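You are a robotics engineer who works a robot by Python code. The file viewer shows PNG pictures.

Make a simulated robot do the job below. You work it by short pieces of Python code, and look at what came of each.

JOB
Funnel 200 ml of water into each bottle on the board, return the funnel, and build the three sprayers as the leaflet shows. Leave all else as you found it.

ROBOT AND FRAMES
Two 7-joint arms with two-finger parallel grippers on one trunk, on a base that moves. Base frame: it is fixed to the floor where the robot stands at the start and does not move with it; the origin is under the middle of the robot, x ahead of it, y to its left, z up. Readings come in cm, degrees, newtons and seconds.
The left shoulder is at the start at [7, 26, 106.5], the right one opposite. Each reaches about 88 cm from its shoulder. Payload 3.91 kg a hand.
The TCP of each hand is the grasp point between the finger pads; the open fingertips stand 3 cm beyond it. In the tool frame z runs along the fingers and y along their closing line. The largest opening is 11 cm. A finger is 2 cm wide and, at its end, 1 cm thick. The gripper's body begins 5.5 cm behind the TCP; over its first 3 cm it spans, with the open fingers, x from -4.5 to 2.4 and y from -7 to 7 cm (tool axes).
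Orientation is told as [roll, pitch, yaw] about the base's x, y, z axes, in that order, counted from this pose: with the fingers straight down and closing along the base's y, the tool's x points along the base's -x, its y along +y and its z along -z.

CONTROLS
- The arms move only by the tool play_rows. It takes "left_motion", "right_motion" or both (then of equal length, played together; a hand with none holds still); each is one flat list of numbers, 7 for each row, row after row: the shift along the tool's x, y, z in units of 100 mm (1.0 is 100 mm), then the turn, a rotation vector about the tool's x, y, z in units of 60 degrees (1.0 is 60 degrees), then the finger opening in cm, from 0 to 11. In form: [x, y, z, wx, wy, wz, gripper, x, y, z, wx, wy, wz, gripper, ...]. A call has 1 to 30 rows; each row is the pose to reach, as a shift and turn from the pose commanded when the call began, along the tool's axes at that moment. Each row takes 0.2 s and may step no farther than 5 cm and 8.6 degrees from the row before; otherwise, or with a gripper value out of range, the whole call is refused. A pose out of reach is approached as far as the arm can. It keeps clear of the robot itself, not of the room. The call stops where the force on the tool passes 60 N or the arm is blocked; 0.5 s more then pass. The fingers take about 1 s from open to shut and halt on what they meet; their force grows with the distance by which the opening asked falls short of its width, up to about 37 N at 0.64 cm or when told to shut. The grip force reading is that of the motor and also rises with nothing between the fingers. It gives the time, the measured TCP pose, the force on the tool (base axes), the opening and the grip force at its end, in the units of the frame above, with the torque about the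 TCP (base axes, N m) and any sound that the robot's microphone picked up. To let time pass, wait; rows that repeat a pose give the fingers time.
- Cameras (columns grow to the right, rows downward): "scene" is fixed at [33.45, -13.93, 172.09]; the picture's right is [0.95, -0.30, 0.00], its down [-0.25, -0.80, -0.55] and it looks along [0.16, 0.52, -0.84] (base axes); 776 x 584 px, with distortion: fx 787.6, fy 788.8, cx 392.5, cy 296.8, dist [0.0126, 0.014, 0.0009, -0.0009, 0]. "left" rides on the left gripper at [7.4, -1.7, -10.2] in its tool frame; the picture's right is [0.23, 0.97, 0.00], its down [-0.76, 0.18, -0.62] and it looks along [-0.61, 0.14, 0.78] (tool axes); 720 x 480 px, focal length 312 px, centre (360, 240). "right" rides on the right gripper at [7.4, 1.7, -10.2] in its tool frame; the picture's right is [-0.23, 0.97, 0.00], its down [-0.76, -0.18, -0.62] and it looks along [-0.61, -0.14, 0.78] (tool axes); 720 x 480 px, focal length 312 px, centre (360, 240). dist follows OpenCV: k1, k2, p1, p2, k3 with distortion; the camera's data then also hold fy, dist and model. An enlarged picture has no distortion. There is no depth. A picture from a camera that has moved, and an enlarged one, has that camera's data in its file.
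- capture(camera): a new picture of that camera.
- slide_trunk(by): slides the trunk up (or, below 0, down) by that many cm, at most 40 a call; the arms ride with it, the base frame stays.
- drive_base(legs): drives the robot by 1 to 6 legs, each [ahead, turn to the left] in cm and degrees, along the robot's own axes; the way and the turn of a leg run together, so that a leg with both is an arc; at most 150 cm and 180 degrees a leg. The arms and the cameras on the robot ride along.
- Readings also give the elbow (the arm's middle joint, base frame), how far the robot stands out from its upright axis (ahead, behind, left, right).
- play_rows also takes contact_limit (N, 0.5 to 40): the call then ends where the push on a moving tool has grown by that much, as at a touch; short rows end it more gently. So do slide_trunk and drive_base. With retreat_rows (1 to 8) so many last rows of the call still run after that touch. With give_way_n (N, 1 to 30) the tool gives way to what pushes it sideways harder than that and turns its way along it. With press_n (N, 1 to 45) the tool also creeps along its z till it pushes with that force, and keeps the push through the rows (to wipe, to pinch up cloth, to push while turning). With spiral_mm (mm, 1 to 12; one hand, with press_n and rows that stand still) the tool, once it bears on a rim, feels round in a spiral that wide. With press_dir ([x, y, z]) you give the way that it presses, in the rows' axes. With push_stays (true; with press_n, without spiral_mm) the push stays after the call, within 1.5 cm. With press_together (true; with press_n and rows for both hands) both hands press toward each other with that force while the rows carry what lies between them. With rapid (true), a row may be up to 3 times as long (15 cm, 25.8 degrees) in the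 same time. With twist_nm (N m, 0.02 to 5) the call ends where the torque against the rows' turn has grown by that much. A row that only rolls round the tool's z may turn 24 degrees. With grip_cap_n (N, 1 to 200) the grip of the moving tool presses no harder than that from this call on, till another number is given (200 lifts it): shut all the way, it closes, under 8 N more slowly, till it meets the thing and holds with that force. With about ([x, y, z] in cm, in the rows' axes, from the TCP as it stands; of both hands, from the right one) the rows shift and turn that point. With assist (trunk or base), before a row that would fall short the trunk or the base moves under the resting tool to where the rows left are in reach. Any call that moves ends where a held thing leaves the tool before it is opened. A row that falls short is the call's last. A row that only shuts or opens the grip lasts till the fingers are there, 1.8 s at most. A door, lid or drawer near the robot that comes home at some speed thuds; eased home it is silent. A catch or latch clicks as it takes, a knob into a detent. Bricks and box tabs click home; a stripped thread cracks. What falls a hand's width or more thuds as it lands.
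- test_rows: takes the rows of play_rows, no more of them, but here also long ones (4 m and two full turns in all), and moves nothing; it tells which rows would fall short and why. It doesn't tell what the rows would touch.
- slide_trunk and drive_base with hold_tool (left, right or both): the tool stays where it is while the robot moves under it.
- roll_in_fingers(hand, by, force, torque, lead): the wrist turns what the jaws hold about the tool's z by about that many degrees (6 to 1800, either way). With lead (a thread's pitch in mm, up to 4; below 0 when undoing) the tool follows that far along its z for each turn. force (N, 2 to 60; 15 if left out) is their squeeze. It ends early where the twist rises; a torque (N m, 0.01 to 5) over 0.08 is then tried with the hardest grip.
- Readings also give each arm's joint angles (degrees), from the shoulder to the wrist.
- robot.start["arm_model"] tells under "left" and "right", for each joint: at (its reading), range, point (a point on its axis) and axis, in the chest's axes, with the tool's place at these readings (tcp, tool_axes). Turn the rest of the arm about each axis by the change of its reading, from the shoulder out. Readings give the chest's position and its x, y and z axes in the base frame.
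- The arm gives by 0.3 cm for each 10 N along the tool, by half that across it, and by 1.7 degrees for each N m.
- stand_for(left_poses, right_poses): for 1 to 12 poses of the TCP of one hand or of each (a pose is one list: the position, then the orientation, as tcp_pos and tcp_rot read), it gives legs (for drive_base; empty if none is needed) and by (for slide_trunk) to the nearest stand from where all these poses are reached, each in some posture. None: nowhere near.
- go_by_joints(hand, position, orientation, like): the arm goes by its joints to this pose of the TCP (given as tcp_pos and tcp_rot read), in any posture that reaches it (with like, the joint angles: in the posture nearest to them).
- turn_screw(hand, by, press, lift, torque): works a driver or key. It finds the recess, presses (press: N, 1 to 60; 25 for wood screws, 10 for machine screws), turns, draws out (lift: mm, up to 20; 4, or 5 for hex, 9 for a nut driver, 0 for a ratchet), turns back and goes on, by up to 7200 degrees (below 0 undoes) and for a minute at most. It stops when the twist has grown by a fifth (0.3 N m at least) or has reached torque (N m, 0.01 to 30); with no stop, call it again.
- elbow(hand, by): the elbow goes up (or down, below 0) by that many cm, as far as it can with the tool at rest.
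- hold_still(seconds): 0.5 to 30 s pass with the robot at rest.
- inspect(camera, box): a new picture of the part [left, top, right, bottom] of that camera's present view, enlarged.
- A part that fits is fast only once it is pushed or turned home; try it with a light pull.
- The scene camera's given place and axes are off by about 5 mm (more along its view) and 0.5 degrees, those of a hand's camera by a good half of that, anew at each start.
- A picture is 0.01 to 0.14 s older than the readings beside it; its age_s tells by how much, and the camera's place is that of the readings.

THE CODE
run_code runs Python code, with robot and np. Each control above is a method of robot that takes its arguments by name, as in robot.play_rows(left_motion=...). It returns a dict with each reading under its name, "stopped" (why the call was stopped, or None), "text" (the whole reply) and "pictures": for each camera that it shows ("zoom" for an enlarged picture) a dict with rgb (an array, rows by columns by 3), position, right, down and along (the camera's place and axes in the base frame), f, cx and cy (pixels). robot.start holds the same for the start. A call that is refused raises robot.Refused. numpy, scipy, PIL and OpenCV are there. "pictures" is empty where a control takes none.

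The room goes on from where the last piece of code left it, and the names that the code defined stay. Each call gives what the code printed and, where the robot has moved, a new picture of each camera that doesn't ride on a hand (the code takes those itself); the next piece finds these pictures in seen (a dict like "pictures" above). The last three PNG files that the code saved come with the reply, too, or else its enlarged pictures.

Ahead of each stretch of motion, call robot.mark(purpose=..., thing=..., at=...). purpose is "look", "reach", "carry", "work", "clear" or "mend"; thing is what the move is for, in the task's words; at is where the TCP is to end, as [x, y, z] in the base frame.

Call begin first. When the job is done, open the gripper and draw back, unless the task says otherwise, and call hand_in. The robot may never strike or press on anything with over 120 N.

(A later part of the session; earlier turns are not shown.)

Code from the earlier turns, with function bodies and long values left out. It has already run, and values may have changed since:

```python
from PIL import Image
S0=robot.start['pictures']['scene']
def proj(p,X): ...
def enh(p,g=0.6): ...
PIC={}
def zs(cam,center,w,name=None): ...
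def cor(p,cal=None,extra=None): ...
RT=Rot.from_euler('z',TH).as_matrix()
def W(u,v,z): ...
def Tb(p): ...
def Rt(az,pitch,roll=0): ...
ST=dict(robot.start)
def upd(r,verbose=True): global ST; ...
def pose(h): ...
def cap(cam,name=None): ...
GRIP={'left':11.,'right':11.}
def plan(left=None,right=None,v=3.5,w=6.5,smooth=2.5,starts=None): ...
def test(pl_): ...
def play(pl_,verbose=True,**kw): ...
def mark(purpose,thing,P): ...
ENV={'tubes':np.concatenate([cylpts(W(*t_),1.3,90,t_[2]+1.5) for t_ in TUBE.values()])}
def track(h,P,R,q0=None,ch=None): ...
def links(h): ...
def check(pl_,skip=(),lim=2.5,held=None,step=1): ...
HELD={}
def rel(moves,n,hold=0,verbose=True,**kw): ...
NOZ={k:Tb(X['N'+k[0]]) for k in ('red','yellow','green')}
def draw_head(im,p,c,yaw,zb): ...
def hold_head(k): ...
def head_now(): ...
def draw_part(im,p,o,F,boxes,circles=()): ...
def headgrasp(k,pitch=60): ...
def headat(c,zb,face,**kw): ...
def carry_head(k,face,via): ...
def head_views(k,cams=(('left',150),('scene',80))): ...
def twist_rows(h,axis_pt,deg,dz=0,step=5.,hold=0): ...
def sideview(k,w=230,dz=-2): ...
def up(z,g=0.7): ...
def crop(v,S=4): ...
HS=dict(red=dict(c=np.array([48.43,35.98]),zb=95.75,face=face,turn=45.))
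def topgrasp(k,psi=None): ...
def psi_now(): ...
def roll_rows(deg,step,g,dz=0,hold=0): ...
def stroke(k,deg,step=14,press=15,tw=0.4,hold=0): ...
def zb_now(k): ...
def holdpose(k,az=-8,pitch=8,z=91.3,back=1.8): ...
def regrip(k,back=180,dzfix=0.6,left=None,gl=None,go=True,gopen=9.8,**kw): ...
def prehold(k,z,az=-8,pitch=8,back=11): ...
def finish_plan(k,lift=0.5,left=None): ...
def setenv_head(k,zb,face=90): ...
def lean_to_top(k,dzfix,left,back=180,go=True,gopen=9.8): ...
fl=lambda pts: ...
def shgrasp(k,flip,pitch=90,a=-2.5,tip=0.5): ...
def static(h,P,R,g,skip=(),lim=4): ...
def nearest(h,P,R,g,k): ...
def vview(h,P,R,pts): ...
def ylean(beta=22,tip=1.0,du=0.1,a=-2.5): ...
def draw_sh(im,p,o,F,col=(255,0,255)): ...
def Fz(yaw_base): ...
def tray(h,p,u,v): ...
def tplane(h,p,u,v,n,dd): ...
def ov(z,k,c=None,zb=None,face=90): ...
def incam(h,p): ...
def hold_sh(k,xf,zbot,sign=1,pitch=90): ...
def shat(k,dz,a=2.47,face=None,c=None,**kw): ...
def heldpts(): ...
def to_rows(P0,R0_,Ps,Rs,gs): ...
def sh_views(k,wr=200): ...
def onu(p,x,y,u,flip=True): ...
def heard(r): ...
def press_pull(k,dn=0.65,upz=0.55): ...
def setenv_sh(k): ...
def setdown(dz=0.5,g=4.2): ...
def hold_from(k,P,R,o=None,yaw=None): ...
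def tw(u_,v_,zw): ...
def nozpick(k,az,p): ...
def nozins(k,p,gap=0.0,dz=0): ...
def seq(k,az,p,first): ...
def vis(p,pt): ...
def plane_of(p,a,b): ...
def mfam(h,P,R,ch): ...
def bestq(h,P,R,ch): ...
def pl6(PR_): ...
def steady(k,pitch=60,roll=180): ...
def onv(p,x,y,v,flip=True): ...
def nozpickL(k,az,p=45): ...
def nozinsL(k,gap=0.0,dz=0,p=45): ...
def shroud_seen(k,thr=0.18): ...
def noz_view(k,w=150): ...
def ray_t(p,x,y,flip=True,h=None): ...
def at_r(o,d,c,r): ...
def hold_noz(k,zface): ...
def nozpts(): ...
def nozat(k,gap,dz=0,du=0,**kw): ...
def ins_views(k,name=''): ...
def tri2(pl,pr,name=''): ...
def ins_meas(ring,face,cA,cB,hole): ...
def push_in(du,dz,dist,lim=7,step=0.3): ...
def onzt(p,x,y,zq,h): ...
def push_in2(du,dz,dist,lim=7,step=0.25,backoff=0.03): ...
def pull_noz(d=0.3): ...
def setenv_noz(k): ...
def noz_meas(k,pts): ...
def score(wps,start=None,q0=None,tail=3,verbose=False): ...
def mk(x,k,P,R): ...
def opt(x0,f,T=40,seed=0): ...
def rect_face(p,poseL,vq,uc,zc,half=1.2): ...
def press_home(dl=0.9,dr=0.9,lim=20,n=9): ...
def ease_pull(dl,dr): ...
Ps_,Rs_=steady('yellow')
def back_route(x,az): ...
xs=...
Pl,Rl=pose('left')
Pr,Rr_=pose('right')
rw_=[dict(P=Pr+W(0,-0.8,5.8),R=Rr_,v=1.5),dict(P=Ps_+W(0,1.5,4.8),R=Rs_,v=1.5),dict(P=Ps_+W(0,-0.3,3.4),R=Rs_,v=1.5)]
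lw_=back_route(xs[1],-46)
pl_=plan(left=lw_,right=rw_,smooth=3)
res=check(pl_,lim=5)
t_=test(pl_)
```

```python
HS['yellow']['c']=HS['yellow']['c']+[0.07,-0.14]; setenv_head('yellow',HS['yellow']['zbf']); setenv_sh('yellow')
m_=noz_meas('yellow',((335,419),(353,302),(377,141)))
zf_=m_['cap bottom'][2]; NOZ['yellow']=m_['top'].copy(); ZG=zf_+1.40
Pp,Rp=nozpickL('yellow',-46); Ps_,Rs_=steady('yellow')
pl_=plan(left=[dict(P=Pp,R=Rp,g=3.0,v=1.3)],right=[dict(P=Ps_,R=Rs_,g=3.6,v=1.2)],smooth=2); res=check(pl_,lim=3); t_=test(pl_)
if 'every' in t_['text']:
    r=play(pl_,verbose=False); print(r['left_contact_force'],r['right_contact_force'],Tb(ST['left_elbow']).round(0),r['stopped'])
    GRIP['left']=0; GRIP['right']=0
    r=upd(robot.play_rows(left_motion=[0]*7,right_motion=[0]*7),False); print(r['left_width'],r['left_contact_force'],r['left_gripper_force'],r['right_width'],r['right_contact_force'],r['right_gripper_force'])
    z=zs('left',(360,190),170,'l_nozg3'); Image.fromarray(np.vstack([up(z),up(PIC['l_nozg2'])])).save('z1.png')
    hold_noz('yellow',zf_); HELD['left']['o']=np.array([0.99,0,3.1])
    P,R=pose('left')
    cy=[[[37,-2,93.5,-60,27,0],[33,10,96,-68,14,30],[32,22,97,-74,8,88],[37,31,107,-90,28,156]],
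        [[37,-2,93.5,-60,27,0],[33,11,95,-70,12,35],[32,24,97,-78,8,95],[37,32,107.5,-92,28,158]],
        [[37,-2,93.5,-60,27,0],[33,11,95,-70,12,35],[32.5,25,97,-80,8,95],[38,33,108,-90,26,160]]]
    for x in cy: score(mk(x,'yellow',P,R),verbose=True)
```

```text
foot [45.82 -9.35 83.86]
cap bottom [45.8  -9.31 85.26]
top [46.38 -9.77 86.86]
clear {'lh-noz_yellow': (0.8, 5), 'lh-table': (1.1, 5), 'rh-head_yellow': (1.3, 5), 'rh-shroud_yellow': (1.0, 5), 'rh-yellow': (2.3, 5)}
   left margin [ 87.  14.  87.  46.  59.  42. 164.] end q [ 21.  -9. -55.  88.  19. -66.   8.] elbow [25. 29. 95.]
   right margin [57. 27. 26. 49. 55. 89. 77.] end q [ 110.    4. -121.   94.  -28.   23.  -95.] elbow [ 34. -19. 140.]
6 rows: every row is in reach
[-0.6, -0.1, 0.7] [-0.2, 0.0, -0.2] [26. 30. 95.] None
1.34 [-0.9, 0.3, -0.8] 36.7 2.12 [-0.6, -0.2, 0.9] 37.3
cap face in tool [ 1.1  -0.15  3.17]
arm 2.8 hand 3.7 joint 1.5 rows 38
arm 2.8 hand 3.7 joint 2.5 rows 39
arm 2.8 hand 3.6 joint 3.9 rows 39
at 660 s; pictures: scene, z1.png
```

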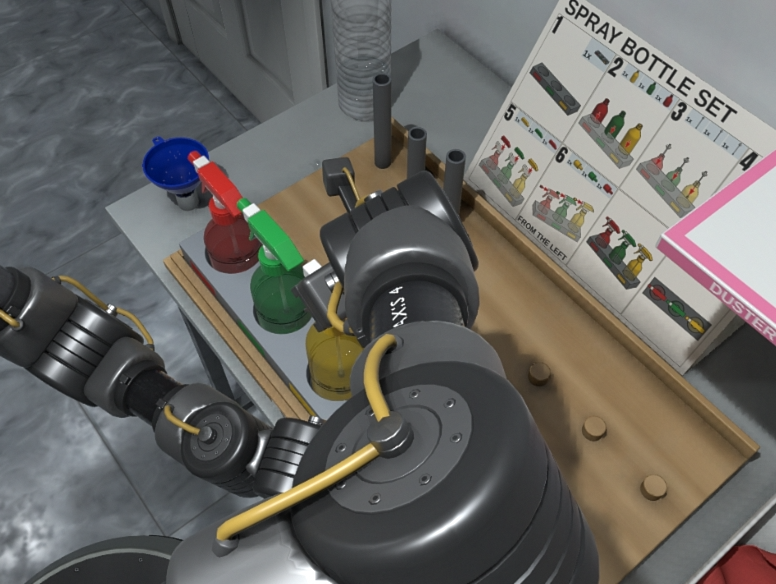

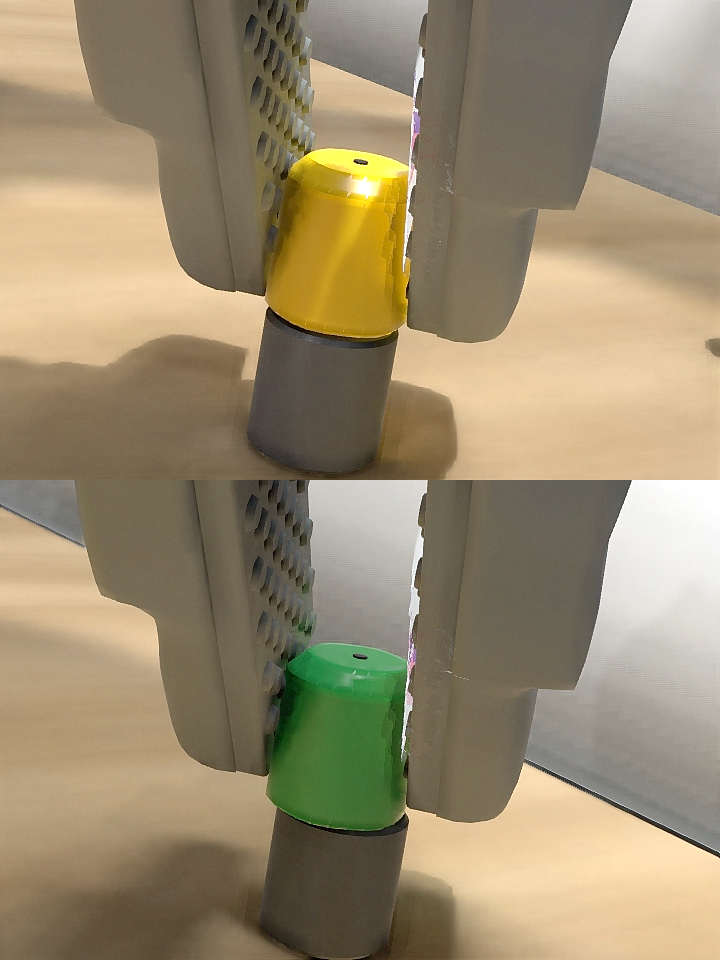

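```python
HELD['left']['o']=np.array([0.99,0,3.1])-0.16*HELD['left']['ax']
wps=mk(cy[2],'yellow',P,R); pl_=plan(left=wps,smooth=3); print([tuple(Tb(p-P).round(2).tolist()) for p in pl_['left'][2][:5]])
res=check(pl_,skip=('noz_yellow',),held={'left':nozpts(),'left_w':1.4},lim=6); t_=test(pl_)
tr=track('left',pl_['left'][2],pl_['left'][3])
for i in range(0,len(tr),4): print(i,tr[i][0].round(0),round(tr[i][1],1),Tb(tr[i][2][3]).round(0),Tb(tr[i][2][4]).round(0))
```

```text
[(-0.0, 0.0, 0.15), (-0.0, 0.0, 0.59), (-0.0, 0.0, 1.33), (-0.17, 0.14, 2.2), (-1.16, 0.91, 3.01)]
clear {'lh-table': (1.4, 0), 'lh-yellow': (5.5, 9), 'lh-holder': (5.7, 18), 'lh-red': (4.6, 20), 'lh-head_red': (3.9, 23), 'lh-shroud_red': (3.6, 23), 'lh-nozon_red': (4.5, 23), 'lh-head_green': (1.7, 38), 'lh-shroud_green': (0.9, 38), 'lh-nozon_green': (3.5, 38), 'lheld-head_green': (2.3, 36), 'lheld-shroud_green': (1.2, 38), 'lh-head_yellow': (1.8, 38), 'lheld-head_yellow': (0.6, 38), 'lheld-shroud_yellow': (1.9, 38), 'lh-shroud_yellow': (3.1, 38), 'lh-green': (5.2, 38), 'lheld-green': (5.6, 38), 'lheld-yellow': (4.6, 38), 'hand-hand': (3.1, 4)}
   left margin [72. 16. 79.  4. 16. 45. 72.] end q [  60.   50.  -52.  124.  -67.   -2. -100.] elbow [ 42.  61. 117.]
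39 rows: every row is in reach
0 [ 23.  -7. -57.  89.  15. -67.  14.] 0.0 [26. 29. 95.] [33.  7. 99.]
4 [ 22.  -5. -58.  96.  16. -69.  13.] 0.0 [26. 31. 95.] [ 32.   9. 101.]
8 [ 12.  14. -64. 120.  14. -50.   6.] 0.0 [23. 45. 93.] [26. 22. 98.]
12 [  9.  35. -67. 129.  12. -28. -13.] 0.0 [24. 58. 97.] [25. 34. 97.]
16 [  7.  50. -67. 132.  11. -11. -37.] 0.0 [ 24.  66. 103.] [26. 43. 99.]
20 [  7.  64. -66. 133.   9.   4. -62.] 0.0 [ 24.  72. 110.] [ 28.  50. 101.]
24 [ 15.  76. -63. 137.  -2.   8. -78.] 0.0 [ 26.  74. 118.] [ 32.  54. 109.]
28 [ 26.  86. -56. 140. -15.  12. -93.] 0.0 [ 26.  76. 125.] [ 36.  56. 117.]
32 [ 53.  65. -46. 135. -57.   6. -93.] 0.0 [ 37.  69. 120.] [ 44.  47. 126.]
36 [ 60.  51. -52. 125. -67.  -1. -99.] 0.0 [ 42.  62. 118.] [ 49.  41. 126.]
at 663 s; pictures: scene
```

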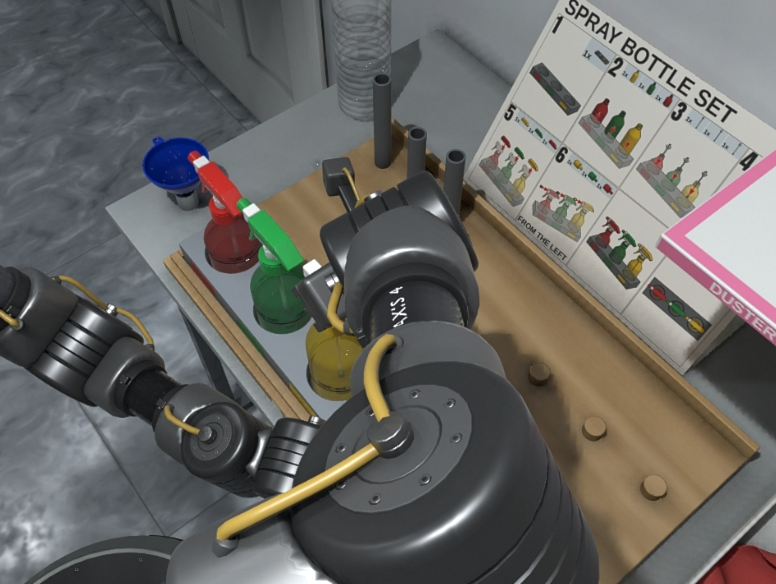

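```python
mark('carry','yellow nozzle',nozat('yellow',0)['P'])
PIC['l_insG']=PIC['l_ins']; PIC['r_insG']=PIC['r_ins']; PIC['posesG']=PIC['poses']
r=play(pl_); del ENV['noz_yellow']; print(Tb(ST['left_elbow']).round(0),heard(r))
ins_views('yellow')
```

```text
t 671.6 stopped: None
  left uvz [ 48.59  21.03 106.61] z [ 0.002 -0.71  -0.705] x [ 0.002 -0.705  0.71 ] w 1.34 gf 36.9 F [-0.5, 0.6, -1.2] T [-0.01, -0.03, -0.01] q [60.8, 50.8, -53.8, 124.4, -65.7, -1.7, -99.3]
  right uvz [ 48.67  11.48 107.3 ] z [-0.006  0.498 -0.867] x [0.002 0.867 0.498] w 2.12 gf 37.1 F [-1.0, -0.3, 0.0] T [-0.03, 0.01, 0.02] q [110.4, 3.5, -121.3, 93.8, -27.4, 23.9, -93.9]
   left joints allow a turn about the tool's z of: [70.0, -270.0]
  err left [-0.08 -0.16 -0.  ] [-0.1 -0.   0.2]
[ 42.  61. 118.] []
at 672 s; pictures: scene, z1.png, z2.png
```

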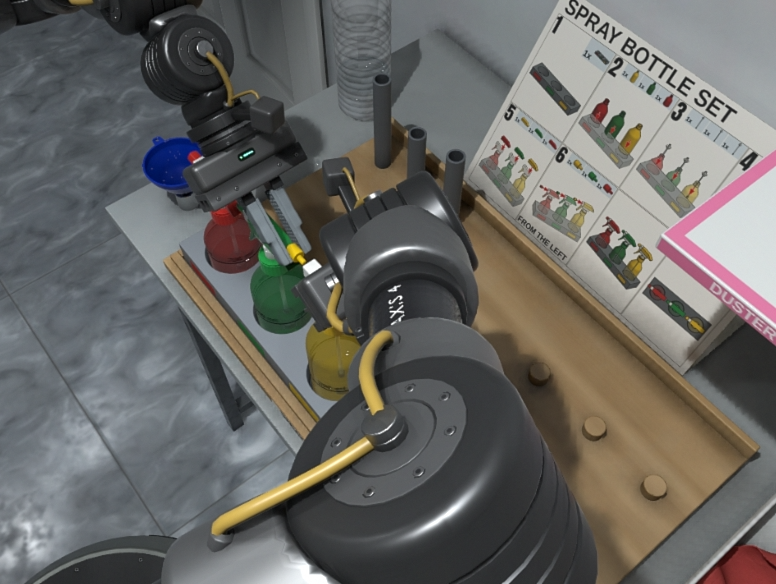

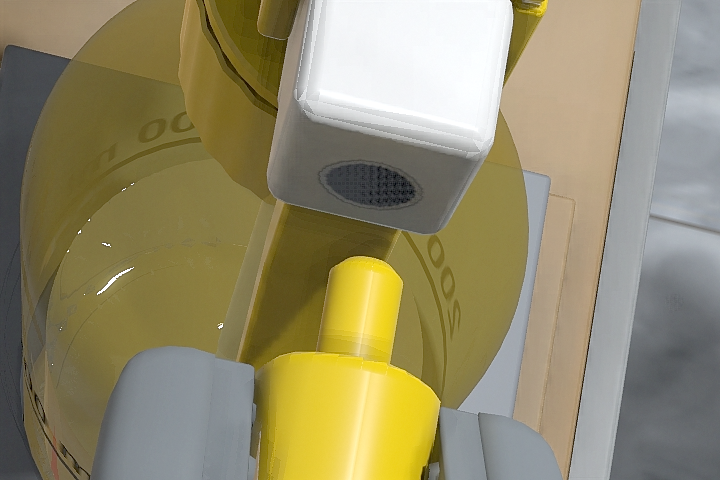

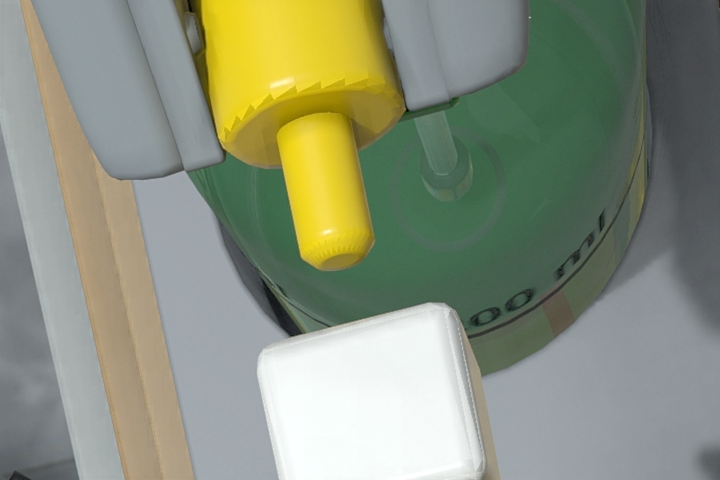

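```python
out,H=ins_meas(((366.5,278),(337,243.5)),((348,391),(316,128)),((301,101),(449,302)),((488,143),(257,354)),(370.5,185))
```

```text
ring [ 48.64  17.43 105.53] [ 48.6   17.43 105.53]
face [ 48.62  18.32 105.41] [ 48.6   18.32 105.42]
cornerA [ 49.45  16.58 106.37] [ 49.41  16.58 106.37]
cornerB [ 48.02  16.54 106.37] [ 47.96  16.55 106.38]
hole [ 48.72  16.59 105.35]
left  view: hole - pin [ 0.07 -0.84 -0.18] nose mid - pin [ 0.09 -0.87  0.84]
right view: nose mid - pin [ 0.08 -0.87  0.84] pin axis [ 0.   -0.89  0.12]
model face [ 48.6   18.29 105.13]
at 672 s; pictures: none, as the robot has not moved
```

```python
mark('work','yellow nozzle',nozat('yellow',0)['P'])
R=pose('left')[1]; rows=[]
for f,dv in [(0.7,0.1),(1,0.25)]+[(1,0.25+0.25*i) for i in range(1,9)]: rows+=[*map(float,R.T@W(0.09*f,-dv,-0.07*f)/10),0,0,0,0]
v0=Tb(pose('left')[0])[1]; r=upd(robot.play_rows(left_motion=rows,contact_limit=7),False)
print('went',round(v0-Tb(pose('left')[0])[1],2),heard(r),r['stopped'],'FL',Tb(r['left_contact_force']).round(1),'FR',Tb(r['right_contact_force']).round(1))
ins_views('yellow','y1')
```

```text
went 1.14 [] stopped in row 9 (left hand): the force on the tool changed by as much as was asked; the commanded pose now lies on the row's line, as far along as the tool got FL [-1.  -0.4 -0.7] FR [ 0.2  1.3 -0.8]
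at 675 s; pictures: scene, z1.png, z2.png
```

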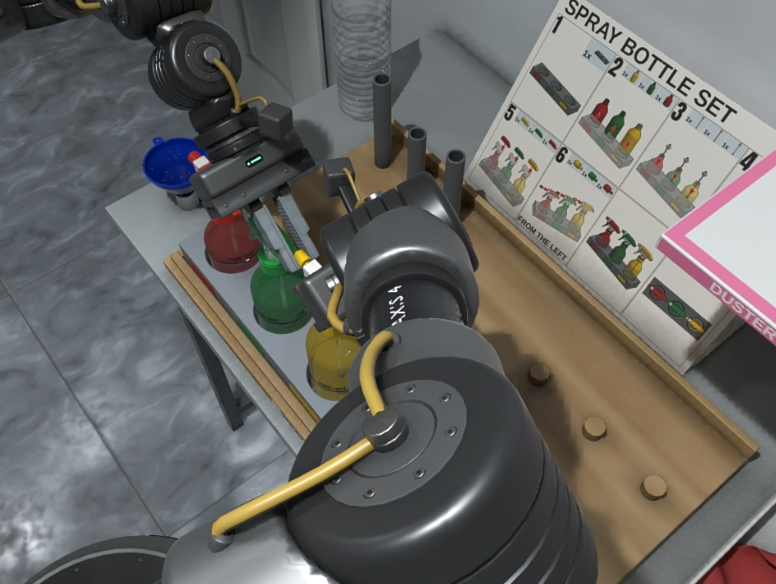

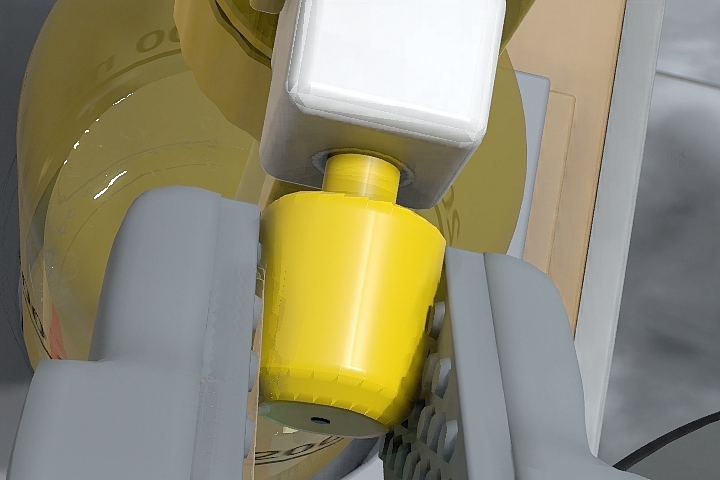

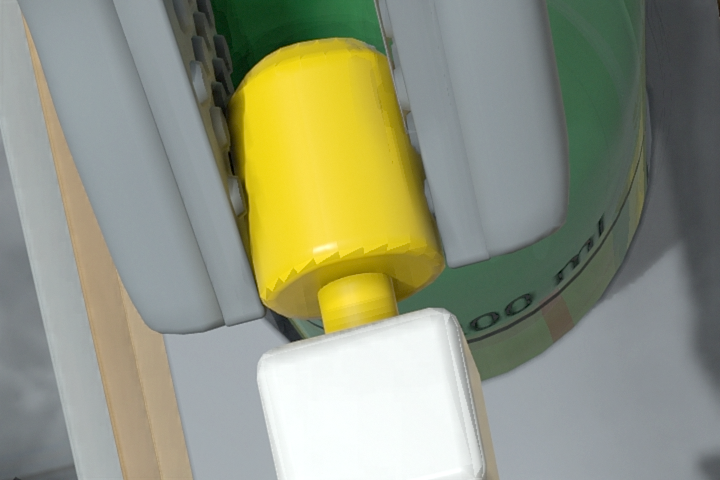

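```python
r=press_home(1.2,0.7)
ins_views('yellow','y2')
```

```text
left went 0.52 right went 0.03 ['heard: snap'] None FL [ 0.4 18.1  4.3] FR [ -2.1 -14.8   0.3]
at 681 s; pictures: scene, z1.png, z2.png
```

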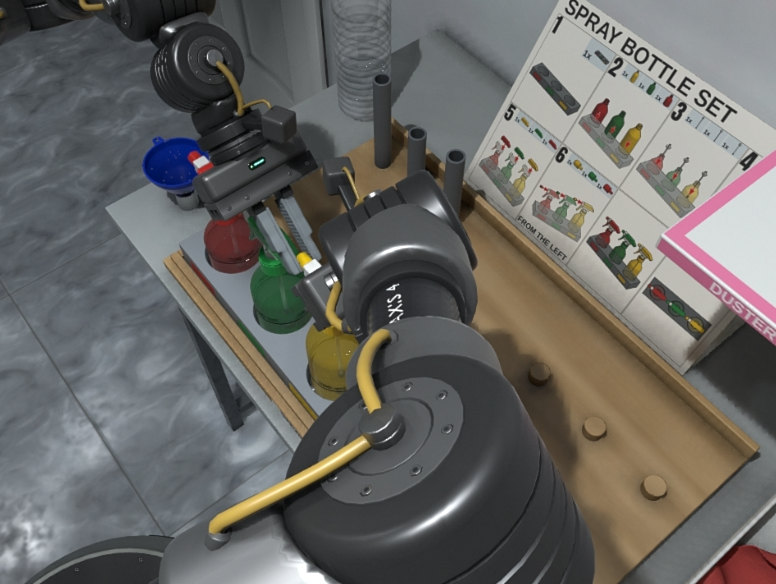

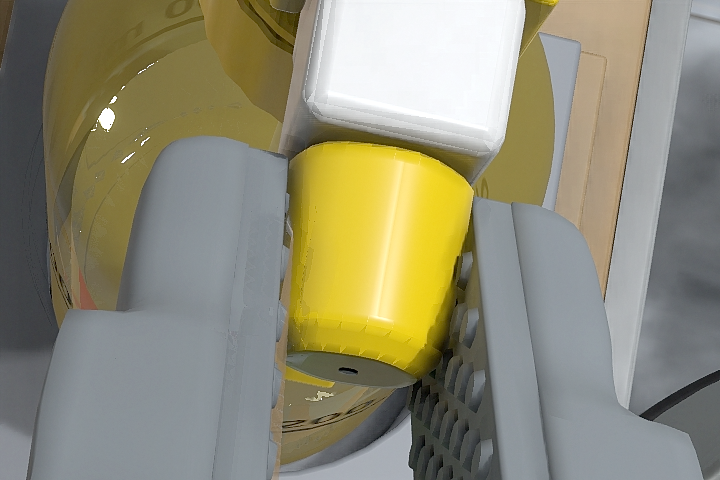

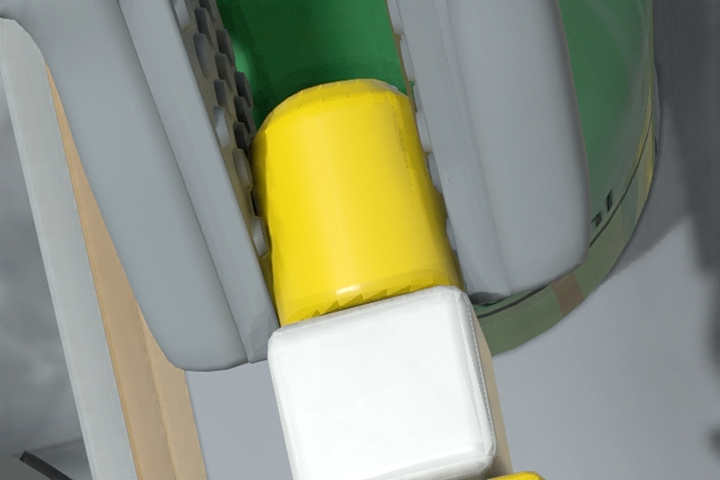

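```python
r=ease_pull(0.95,0.72)
ins_views('yellow','y3')
```

```text
[] None FL [ 0.4 -3.1  2.4] FR [-0.1  3.3 -0. ] [ 48.56  19.41 106.51] [ 48.68  11.5  107.31]
at 685 s; pictures: scene, z1.png, z2.png
```

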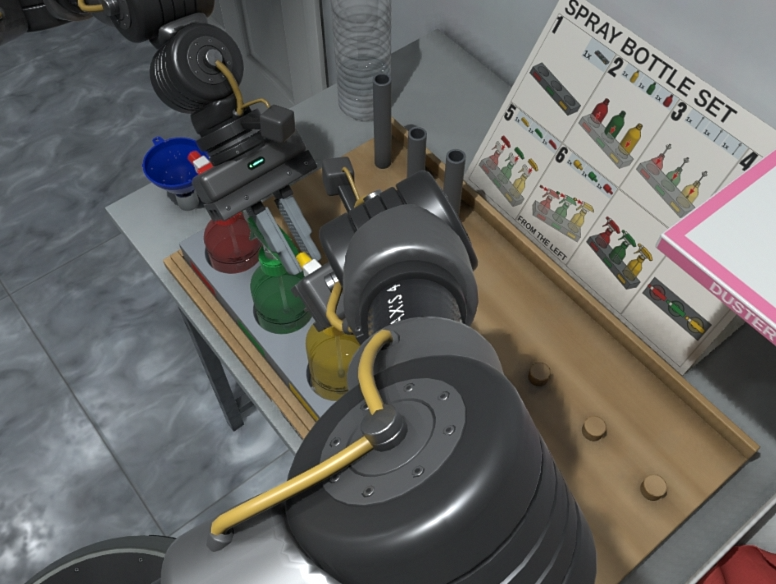

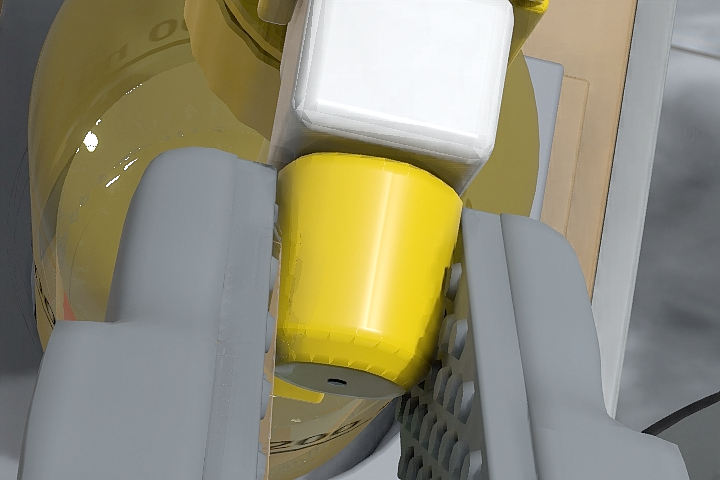

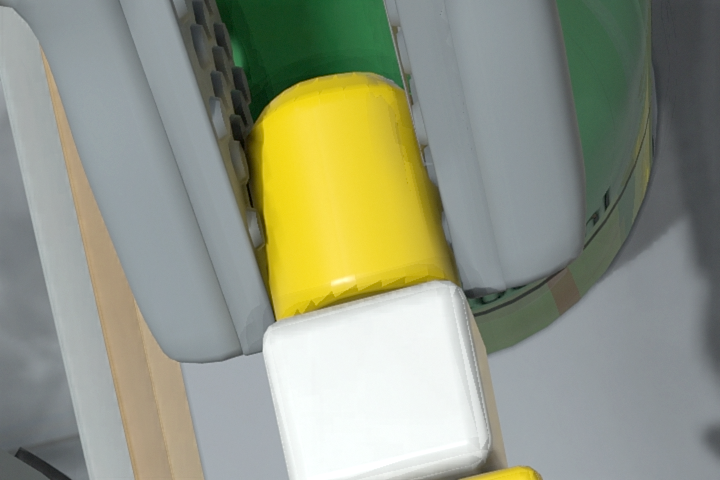

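```python
setenv_noz('yellow')
Pl,Rl=pose('left'); Pr,Rr_=pose('right')
def away(Pl,Rl,Pr,Rr_):
    lw_=[dict(P=Pl+W(0,2.5,3.5),R=Rl,v=1.6,g=4.5),dict(P=W(46,32,115),R=Rt(-88,42,178),g=7),dict(P=W(42,42,117),R=Rt(-85,38,175),g=8)]
    rw_=[dict(P=Pr+W(0,-1.5,5),R=Rr_,v=1.8,g=5),dict(P=W(46,-2,116),R=Rt(88,58,180),g=7),dict(P=W(43,-12,116),R=Rt(85,55,180),g=8)]
    return plan(left=lw_,right=rw_,smooth=3),lw_,rw_
GRIP['left']=3.6; GRIP['right']=4.2
pl_,lw_,rw_=away(Pl,Rl,Pr,Rr_); res=check(pl_,lim=5); t_=test(pl_)
if 'every' in t_['text']:
    mark('clear','yellow nozzle and yellow sprayer',lw_[-1]['P'])
    r=upd(robot.play_rows(left_motion=[0,0,0,0,0,0,3.6],right_motion=[0,0,0,0,0,0,4.2]),False)
    nose=W(HS['yellow']['c'][0],HS['yellow']['c'][1]+4.6,HS['yellow']['zbf']+5.97); c=cap('right'); Image.fromarray(enh(zs('right',proj(cor(c),nose),130),0.7)).save('z1.png')
else: GRIP['left']=0; GRIP['right']=0
```

```text
clear {'lh-yellow': (4.9, 0), 'lh-head_green': (3.2, 0), 'lh-head_yellow': (1.1, 0), 'lh-shroud_yellow': (1.7, 0), 'lh-shroud_green': (1.9, 0), 'lh-nozon_green': (3.9, 0), 'lh-nozon_yellow': (1.2, 0), 'rh-yellow': (2.8, 0), 'rh-head_yellow': (1.6, 0), 'rh-shroud_yellow': (1.3, 0), 'rh-nozon_yellow': (3.3, 0), 'hand-hand': (2.7, 0)}
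   left margin [106.  46.  93.   8.  17.  84.  73.] end q [ 52. 101. -47. 136. -38.  31. -99.] elbow [ 20.  78. 134.]
   right margin [45. 27. 18. 36. 53. 78. 64.] end q [ 125.   38. -129.  108.  -31.   37. -108.] elbow [ 19. -37. 145.]
13 rows: every row is in reach
at 690 s; pictures: scene, z1.png
```

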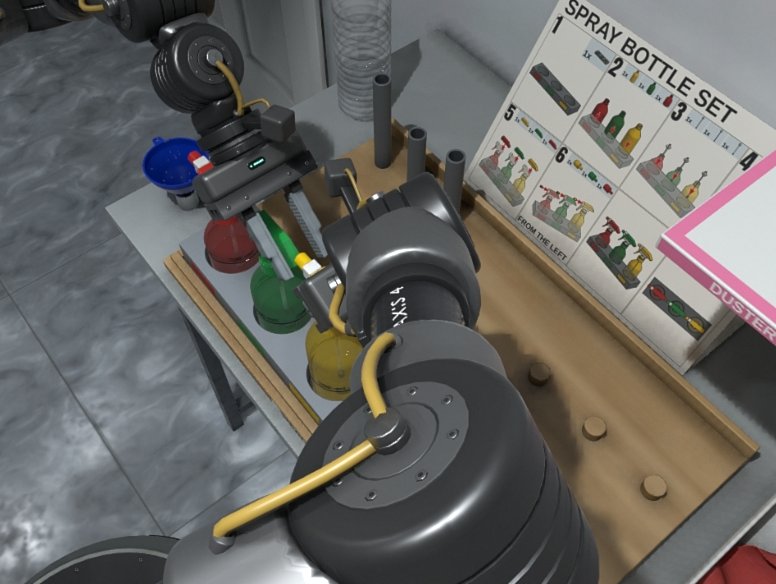

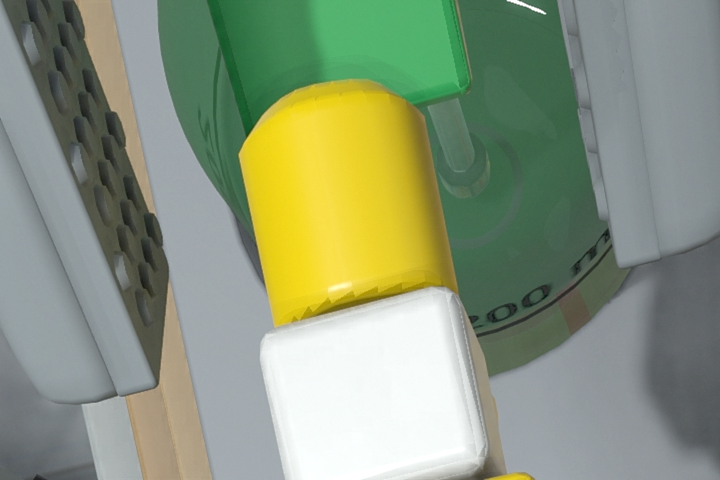

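```python
mark('work','yellow nozzle',pose('left')[0])
Rl=pose('left')[1]; d_=Rl.T@W(0,0.1,0)/10   # the command already lies 0.2 cm back from the pull
Rr_=pose('right')[1]
print(Tb(pose('left')[0]).round(2),Tb(pose('right')[0]).round(2))
r=upd(robot.play_rows(left_motion=[*map(float,d_),0,0,0,3.6]+[*map(float,d_),0,0,0,0]*1,right_motion=[0,0,0,0,0,0,4.2,0,0,0,0,0,0,0]),False); GRIP['left']=0; GRIP['right']=0
print(r['left_width'],r['right_width'],r['left_gripper_force'],r['right_gripper_force'],Tb(r['left_contact_force']).round(1))
ins_views('yellow','y4')
```

```text
[ 48.75  19.4  106.52] [ 48.8   11.21 107.46]
1.36 2.12 36.6 37.2 [1.  0.7 0.9]
at 692 s; pictures: scene, z1.png, z2.png
```

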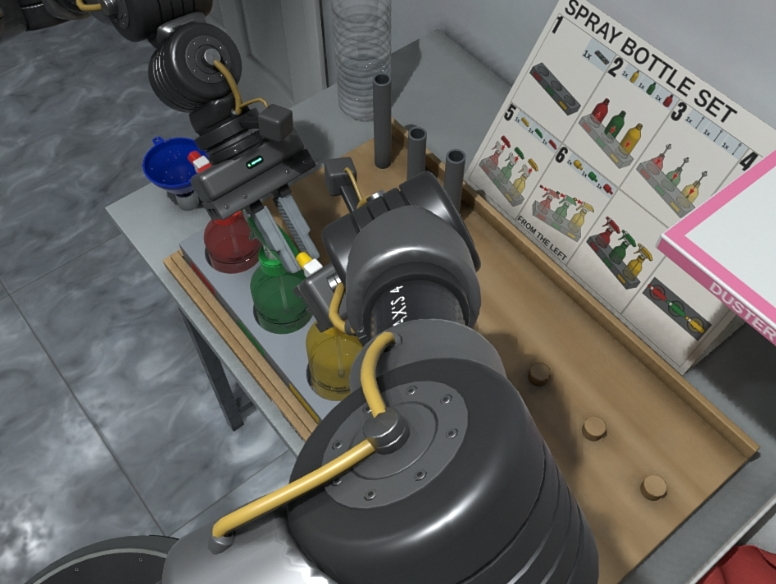

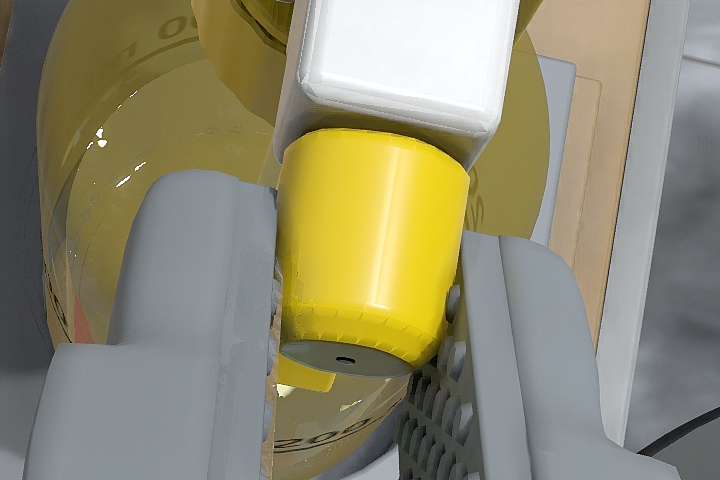

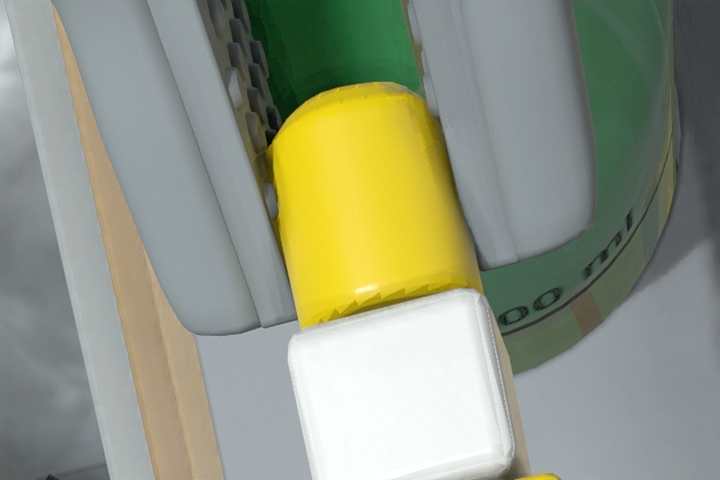

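```python
r=press_home(0.75,0.7,lim=22,n=6)
ins_views('yellow','y5'); a=enh(PIC['r_insy5'],0.7)
r=ease_pull(0.85,0.78)
ins_views('yellow','y6')
Image.fromarray(np.hstack([enh(PIC['r_insg4'],0.7)[:,200:540],enh(PIC['r_insy4'],0.7)[:,200:540],a[:,200:540],enh(PIC['r_insy6'],0.7)[:,200:540]])).save('z3.png')
```

```text
left went 0.07 right went 0.01 [] None FL [ 1.8 19.8  0.7] FR [ -1.2 -18.    3.5]
[] None FL [ 0.3 -4.7  0.1] FR [-0.2  3.9  2.2] [ 48.57  19.56 106.5 ] [ 48.7   11.33 107.41]
at 699 s; pictures: scene, z1.png, z2.png, z3.png
```

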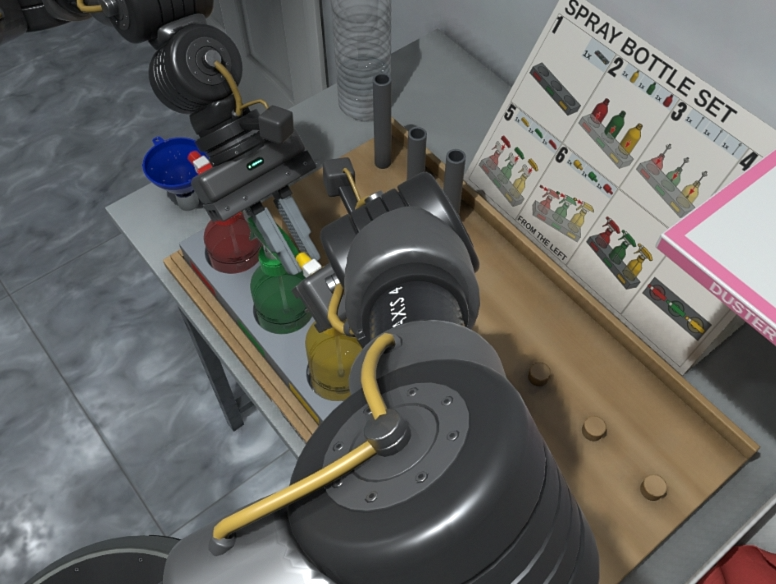

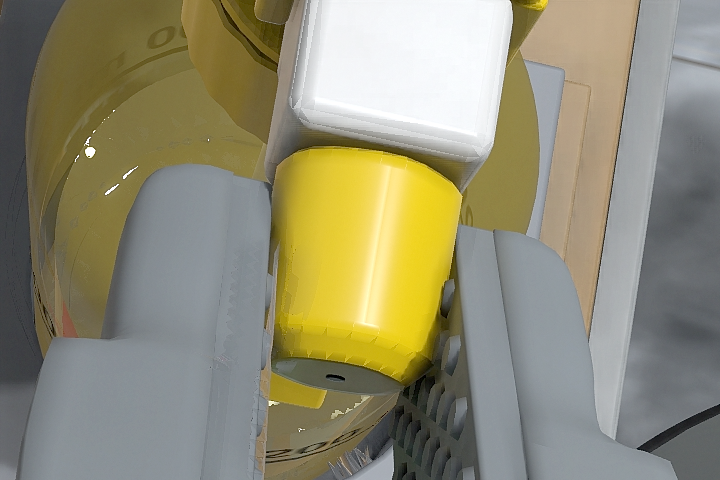

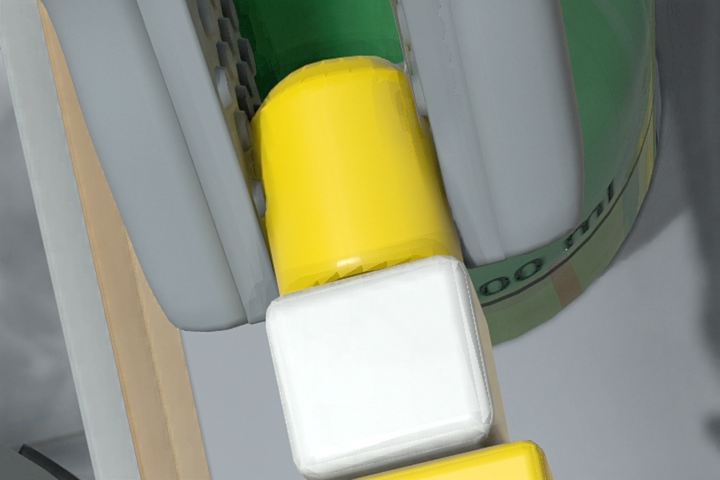

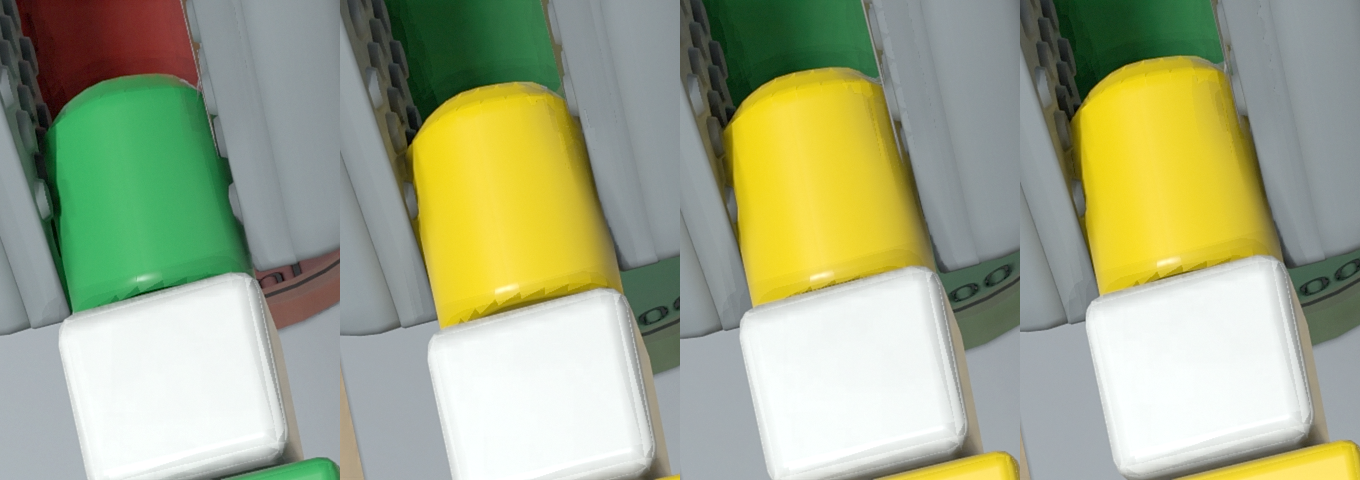

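```python
mark('clear','yellow nozzle and yellow sprayer',lw_[-1]['P'])
GRIP['left']=3.6; GRIP['right']=4.2
r=upd(robot.play_rows(left_motion=[0,0,0,0,0,0,3.6],right_motion=[0,0,0,0,0,0,4.2]),False)
pl_,lw_,rw_=away(*pose('left'),*pose('right')); t_=test(pl_)
if 'every' in t_['text']:
    r=play(pl_); print(heard(r))
Image.fromarray(enh(zs('scene',(275,270),300,'s_final'),0.8)).save('z1.png')
c=cap('left','l_final'); Image.fromarray(enh(c,0.7)).save('z2.png')
c=cap('right','r_final'); Image.fromarray(enh(c,0.7)).save('z3.png')
```

```text
13 rows: every row is in reach
t 703.9 stopped: None
  left uvz [ 42.02  42.4  117.05] z [ 0.071 -0.784 -0.616] x [ 0.138 -0.604  0.785] w 8.04 gf 0.1 F [0.3, 0.5, 0.3] T [0.0, 0.01, 0.01] q [52.6, 101.6, -47.6, 135.4, -38.2, 31.1, -99.4]
  right uvz [ 43.02 -11.97 116.05] z [ 0.055  0.569 -0.82 ] x [0.074 0.817 0.572] w 7.99 gf 0.0 F [-0.1, -0.1, -0.1] T [0.02, 0.0, 0.0] q [123.1, 39.5, -125.0, 108.6, -34.7, 35.8, -108.1]
   left joints allow a turn about the tool's z of: [70.0, -270.0] / right joints allow a turn about the tool's z of: [290.0, -70.0]
  err left [0.02 0.4  0.05] [ 0.06 -0.16  0.02]
  err right [0.02 0.03 0.05] [-0.11 -0.15 -0.31]
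[]
at 705 s; pictures: scene, z1.png, z2.png, z3.png
```

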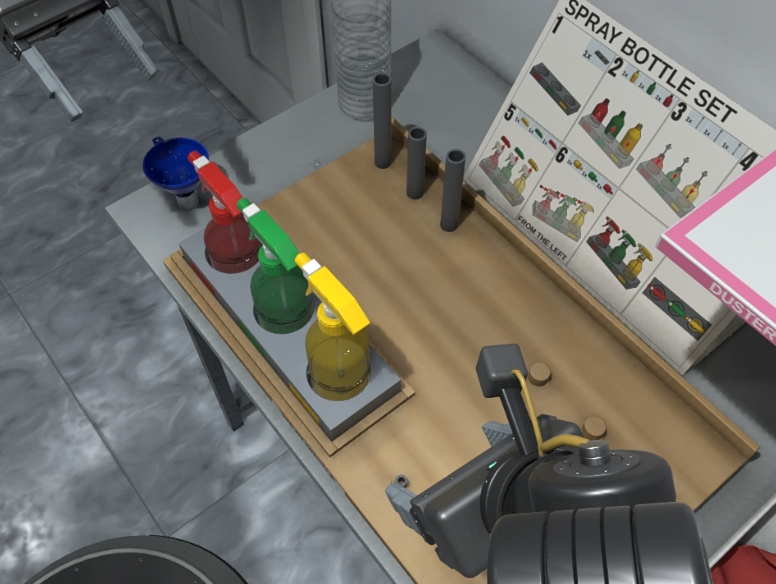

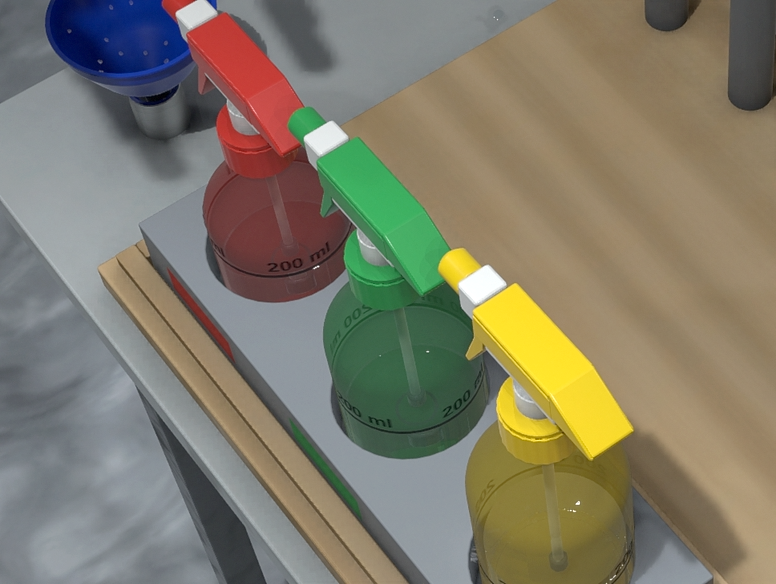

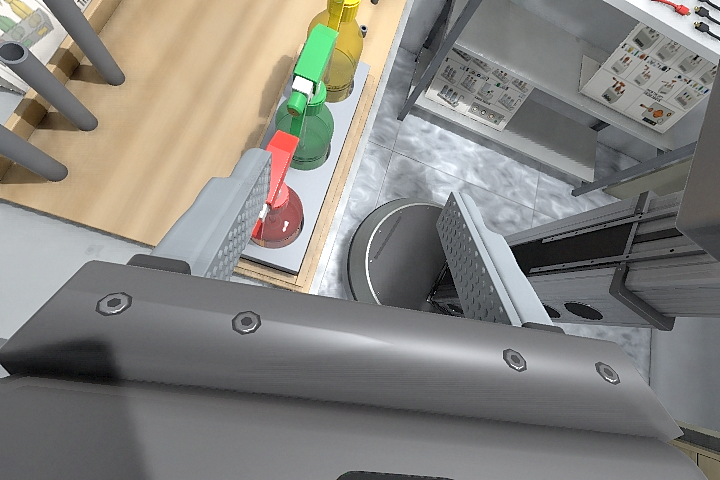

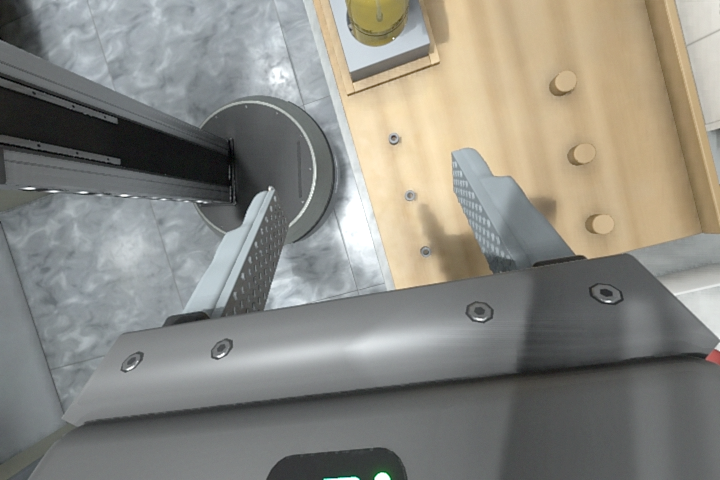

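```python
c=cap('scene'); Image.fromarray(np.hstack([S0['rgb'],c['rgb']])).save('z1.png')
a=enh(zs('scene',(650,275),150),0.9); b=enh(zs('scene',(262,215),190),0.8)
Image.fromarray(np.hstack([a,b])).save('z2.png')
print(ST['left_width'],ST['right_width'],ST['left_contact_force'],ST['right_contact_force'])
```

```text
8.04 7.99 [0.3, 0.5, 0.3] [-0.1, -0.1, -0.1]
at 708 s; pictures: z1.png, z2.png
```

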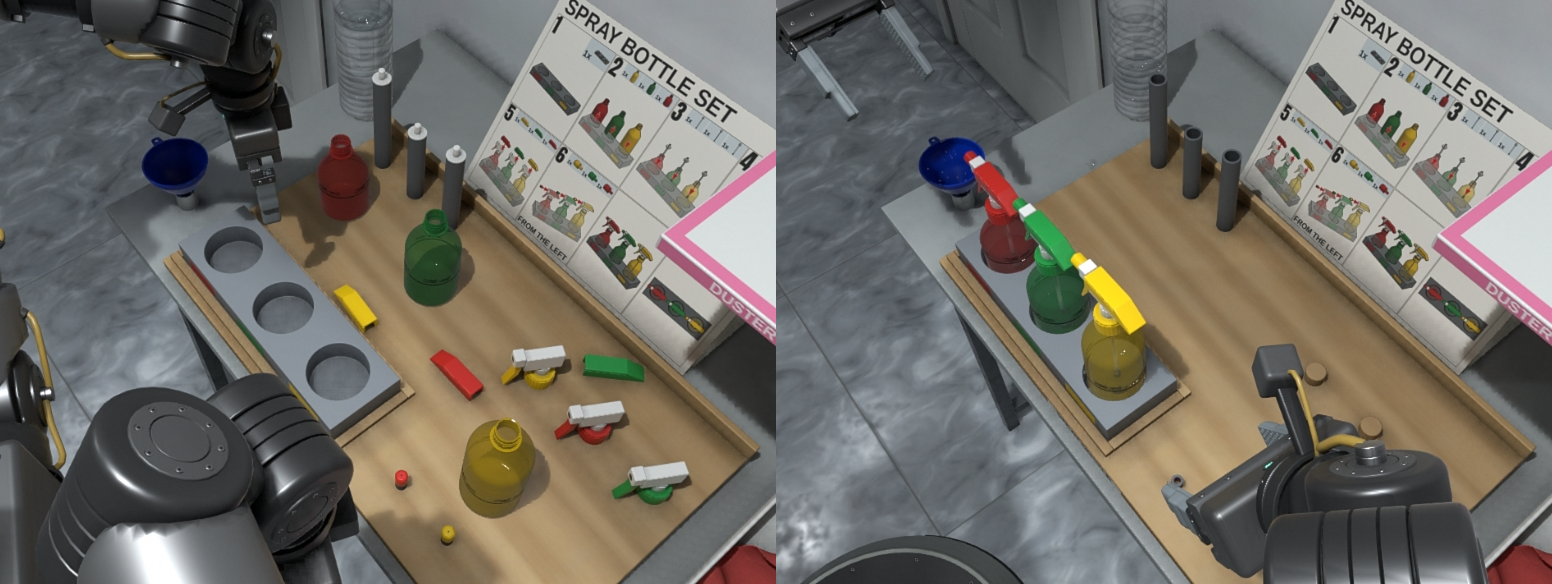

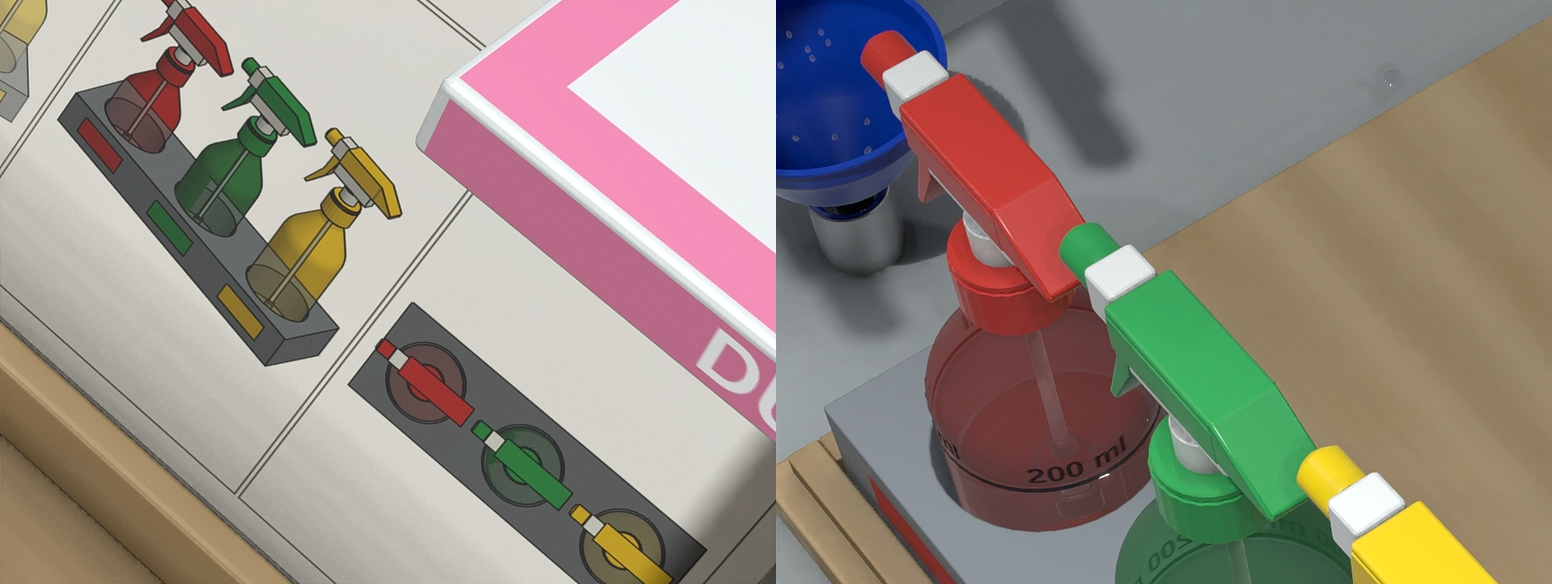

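Request:
hand_in()

```text
Handed in.
```

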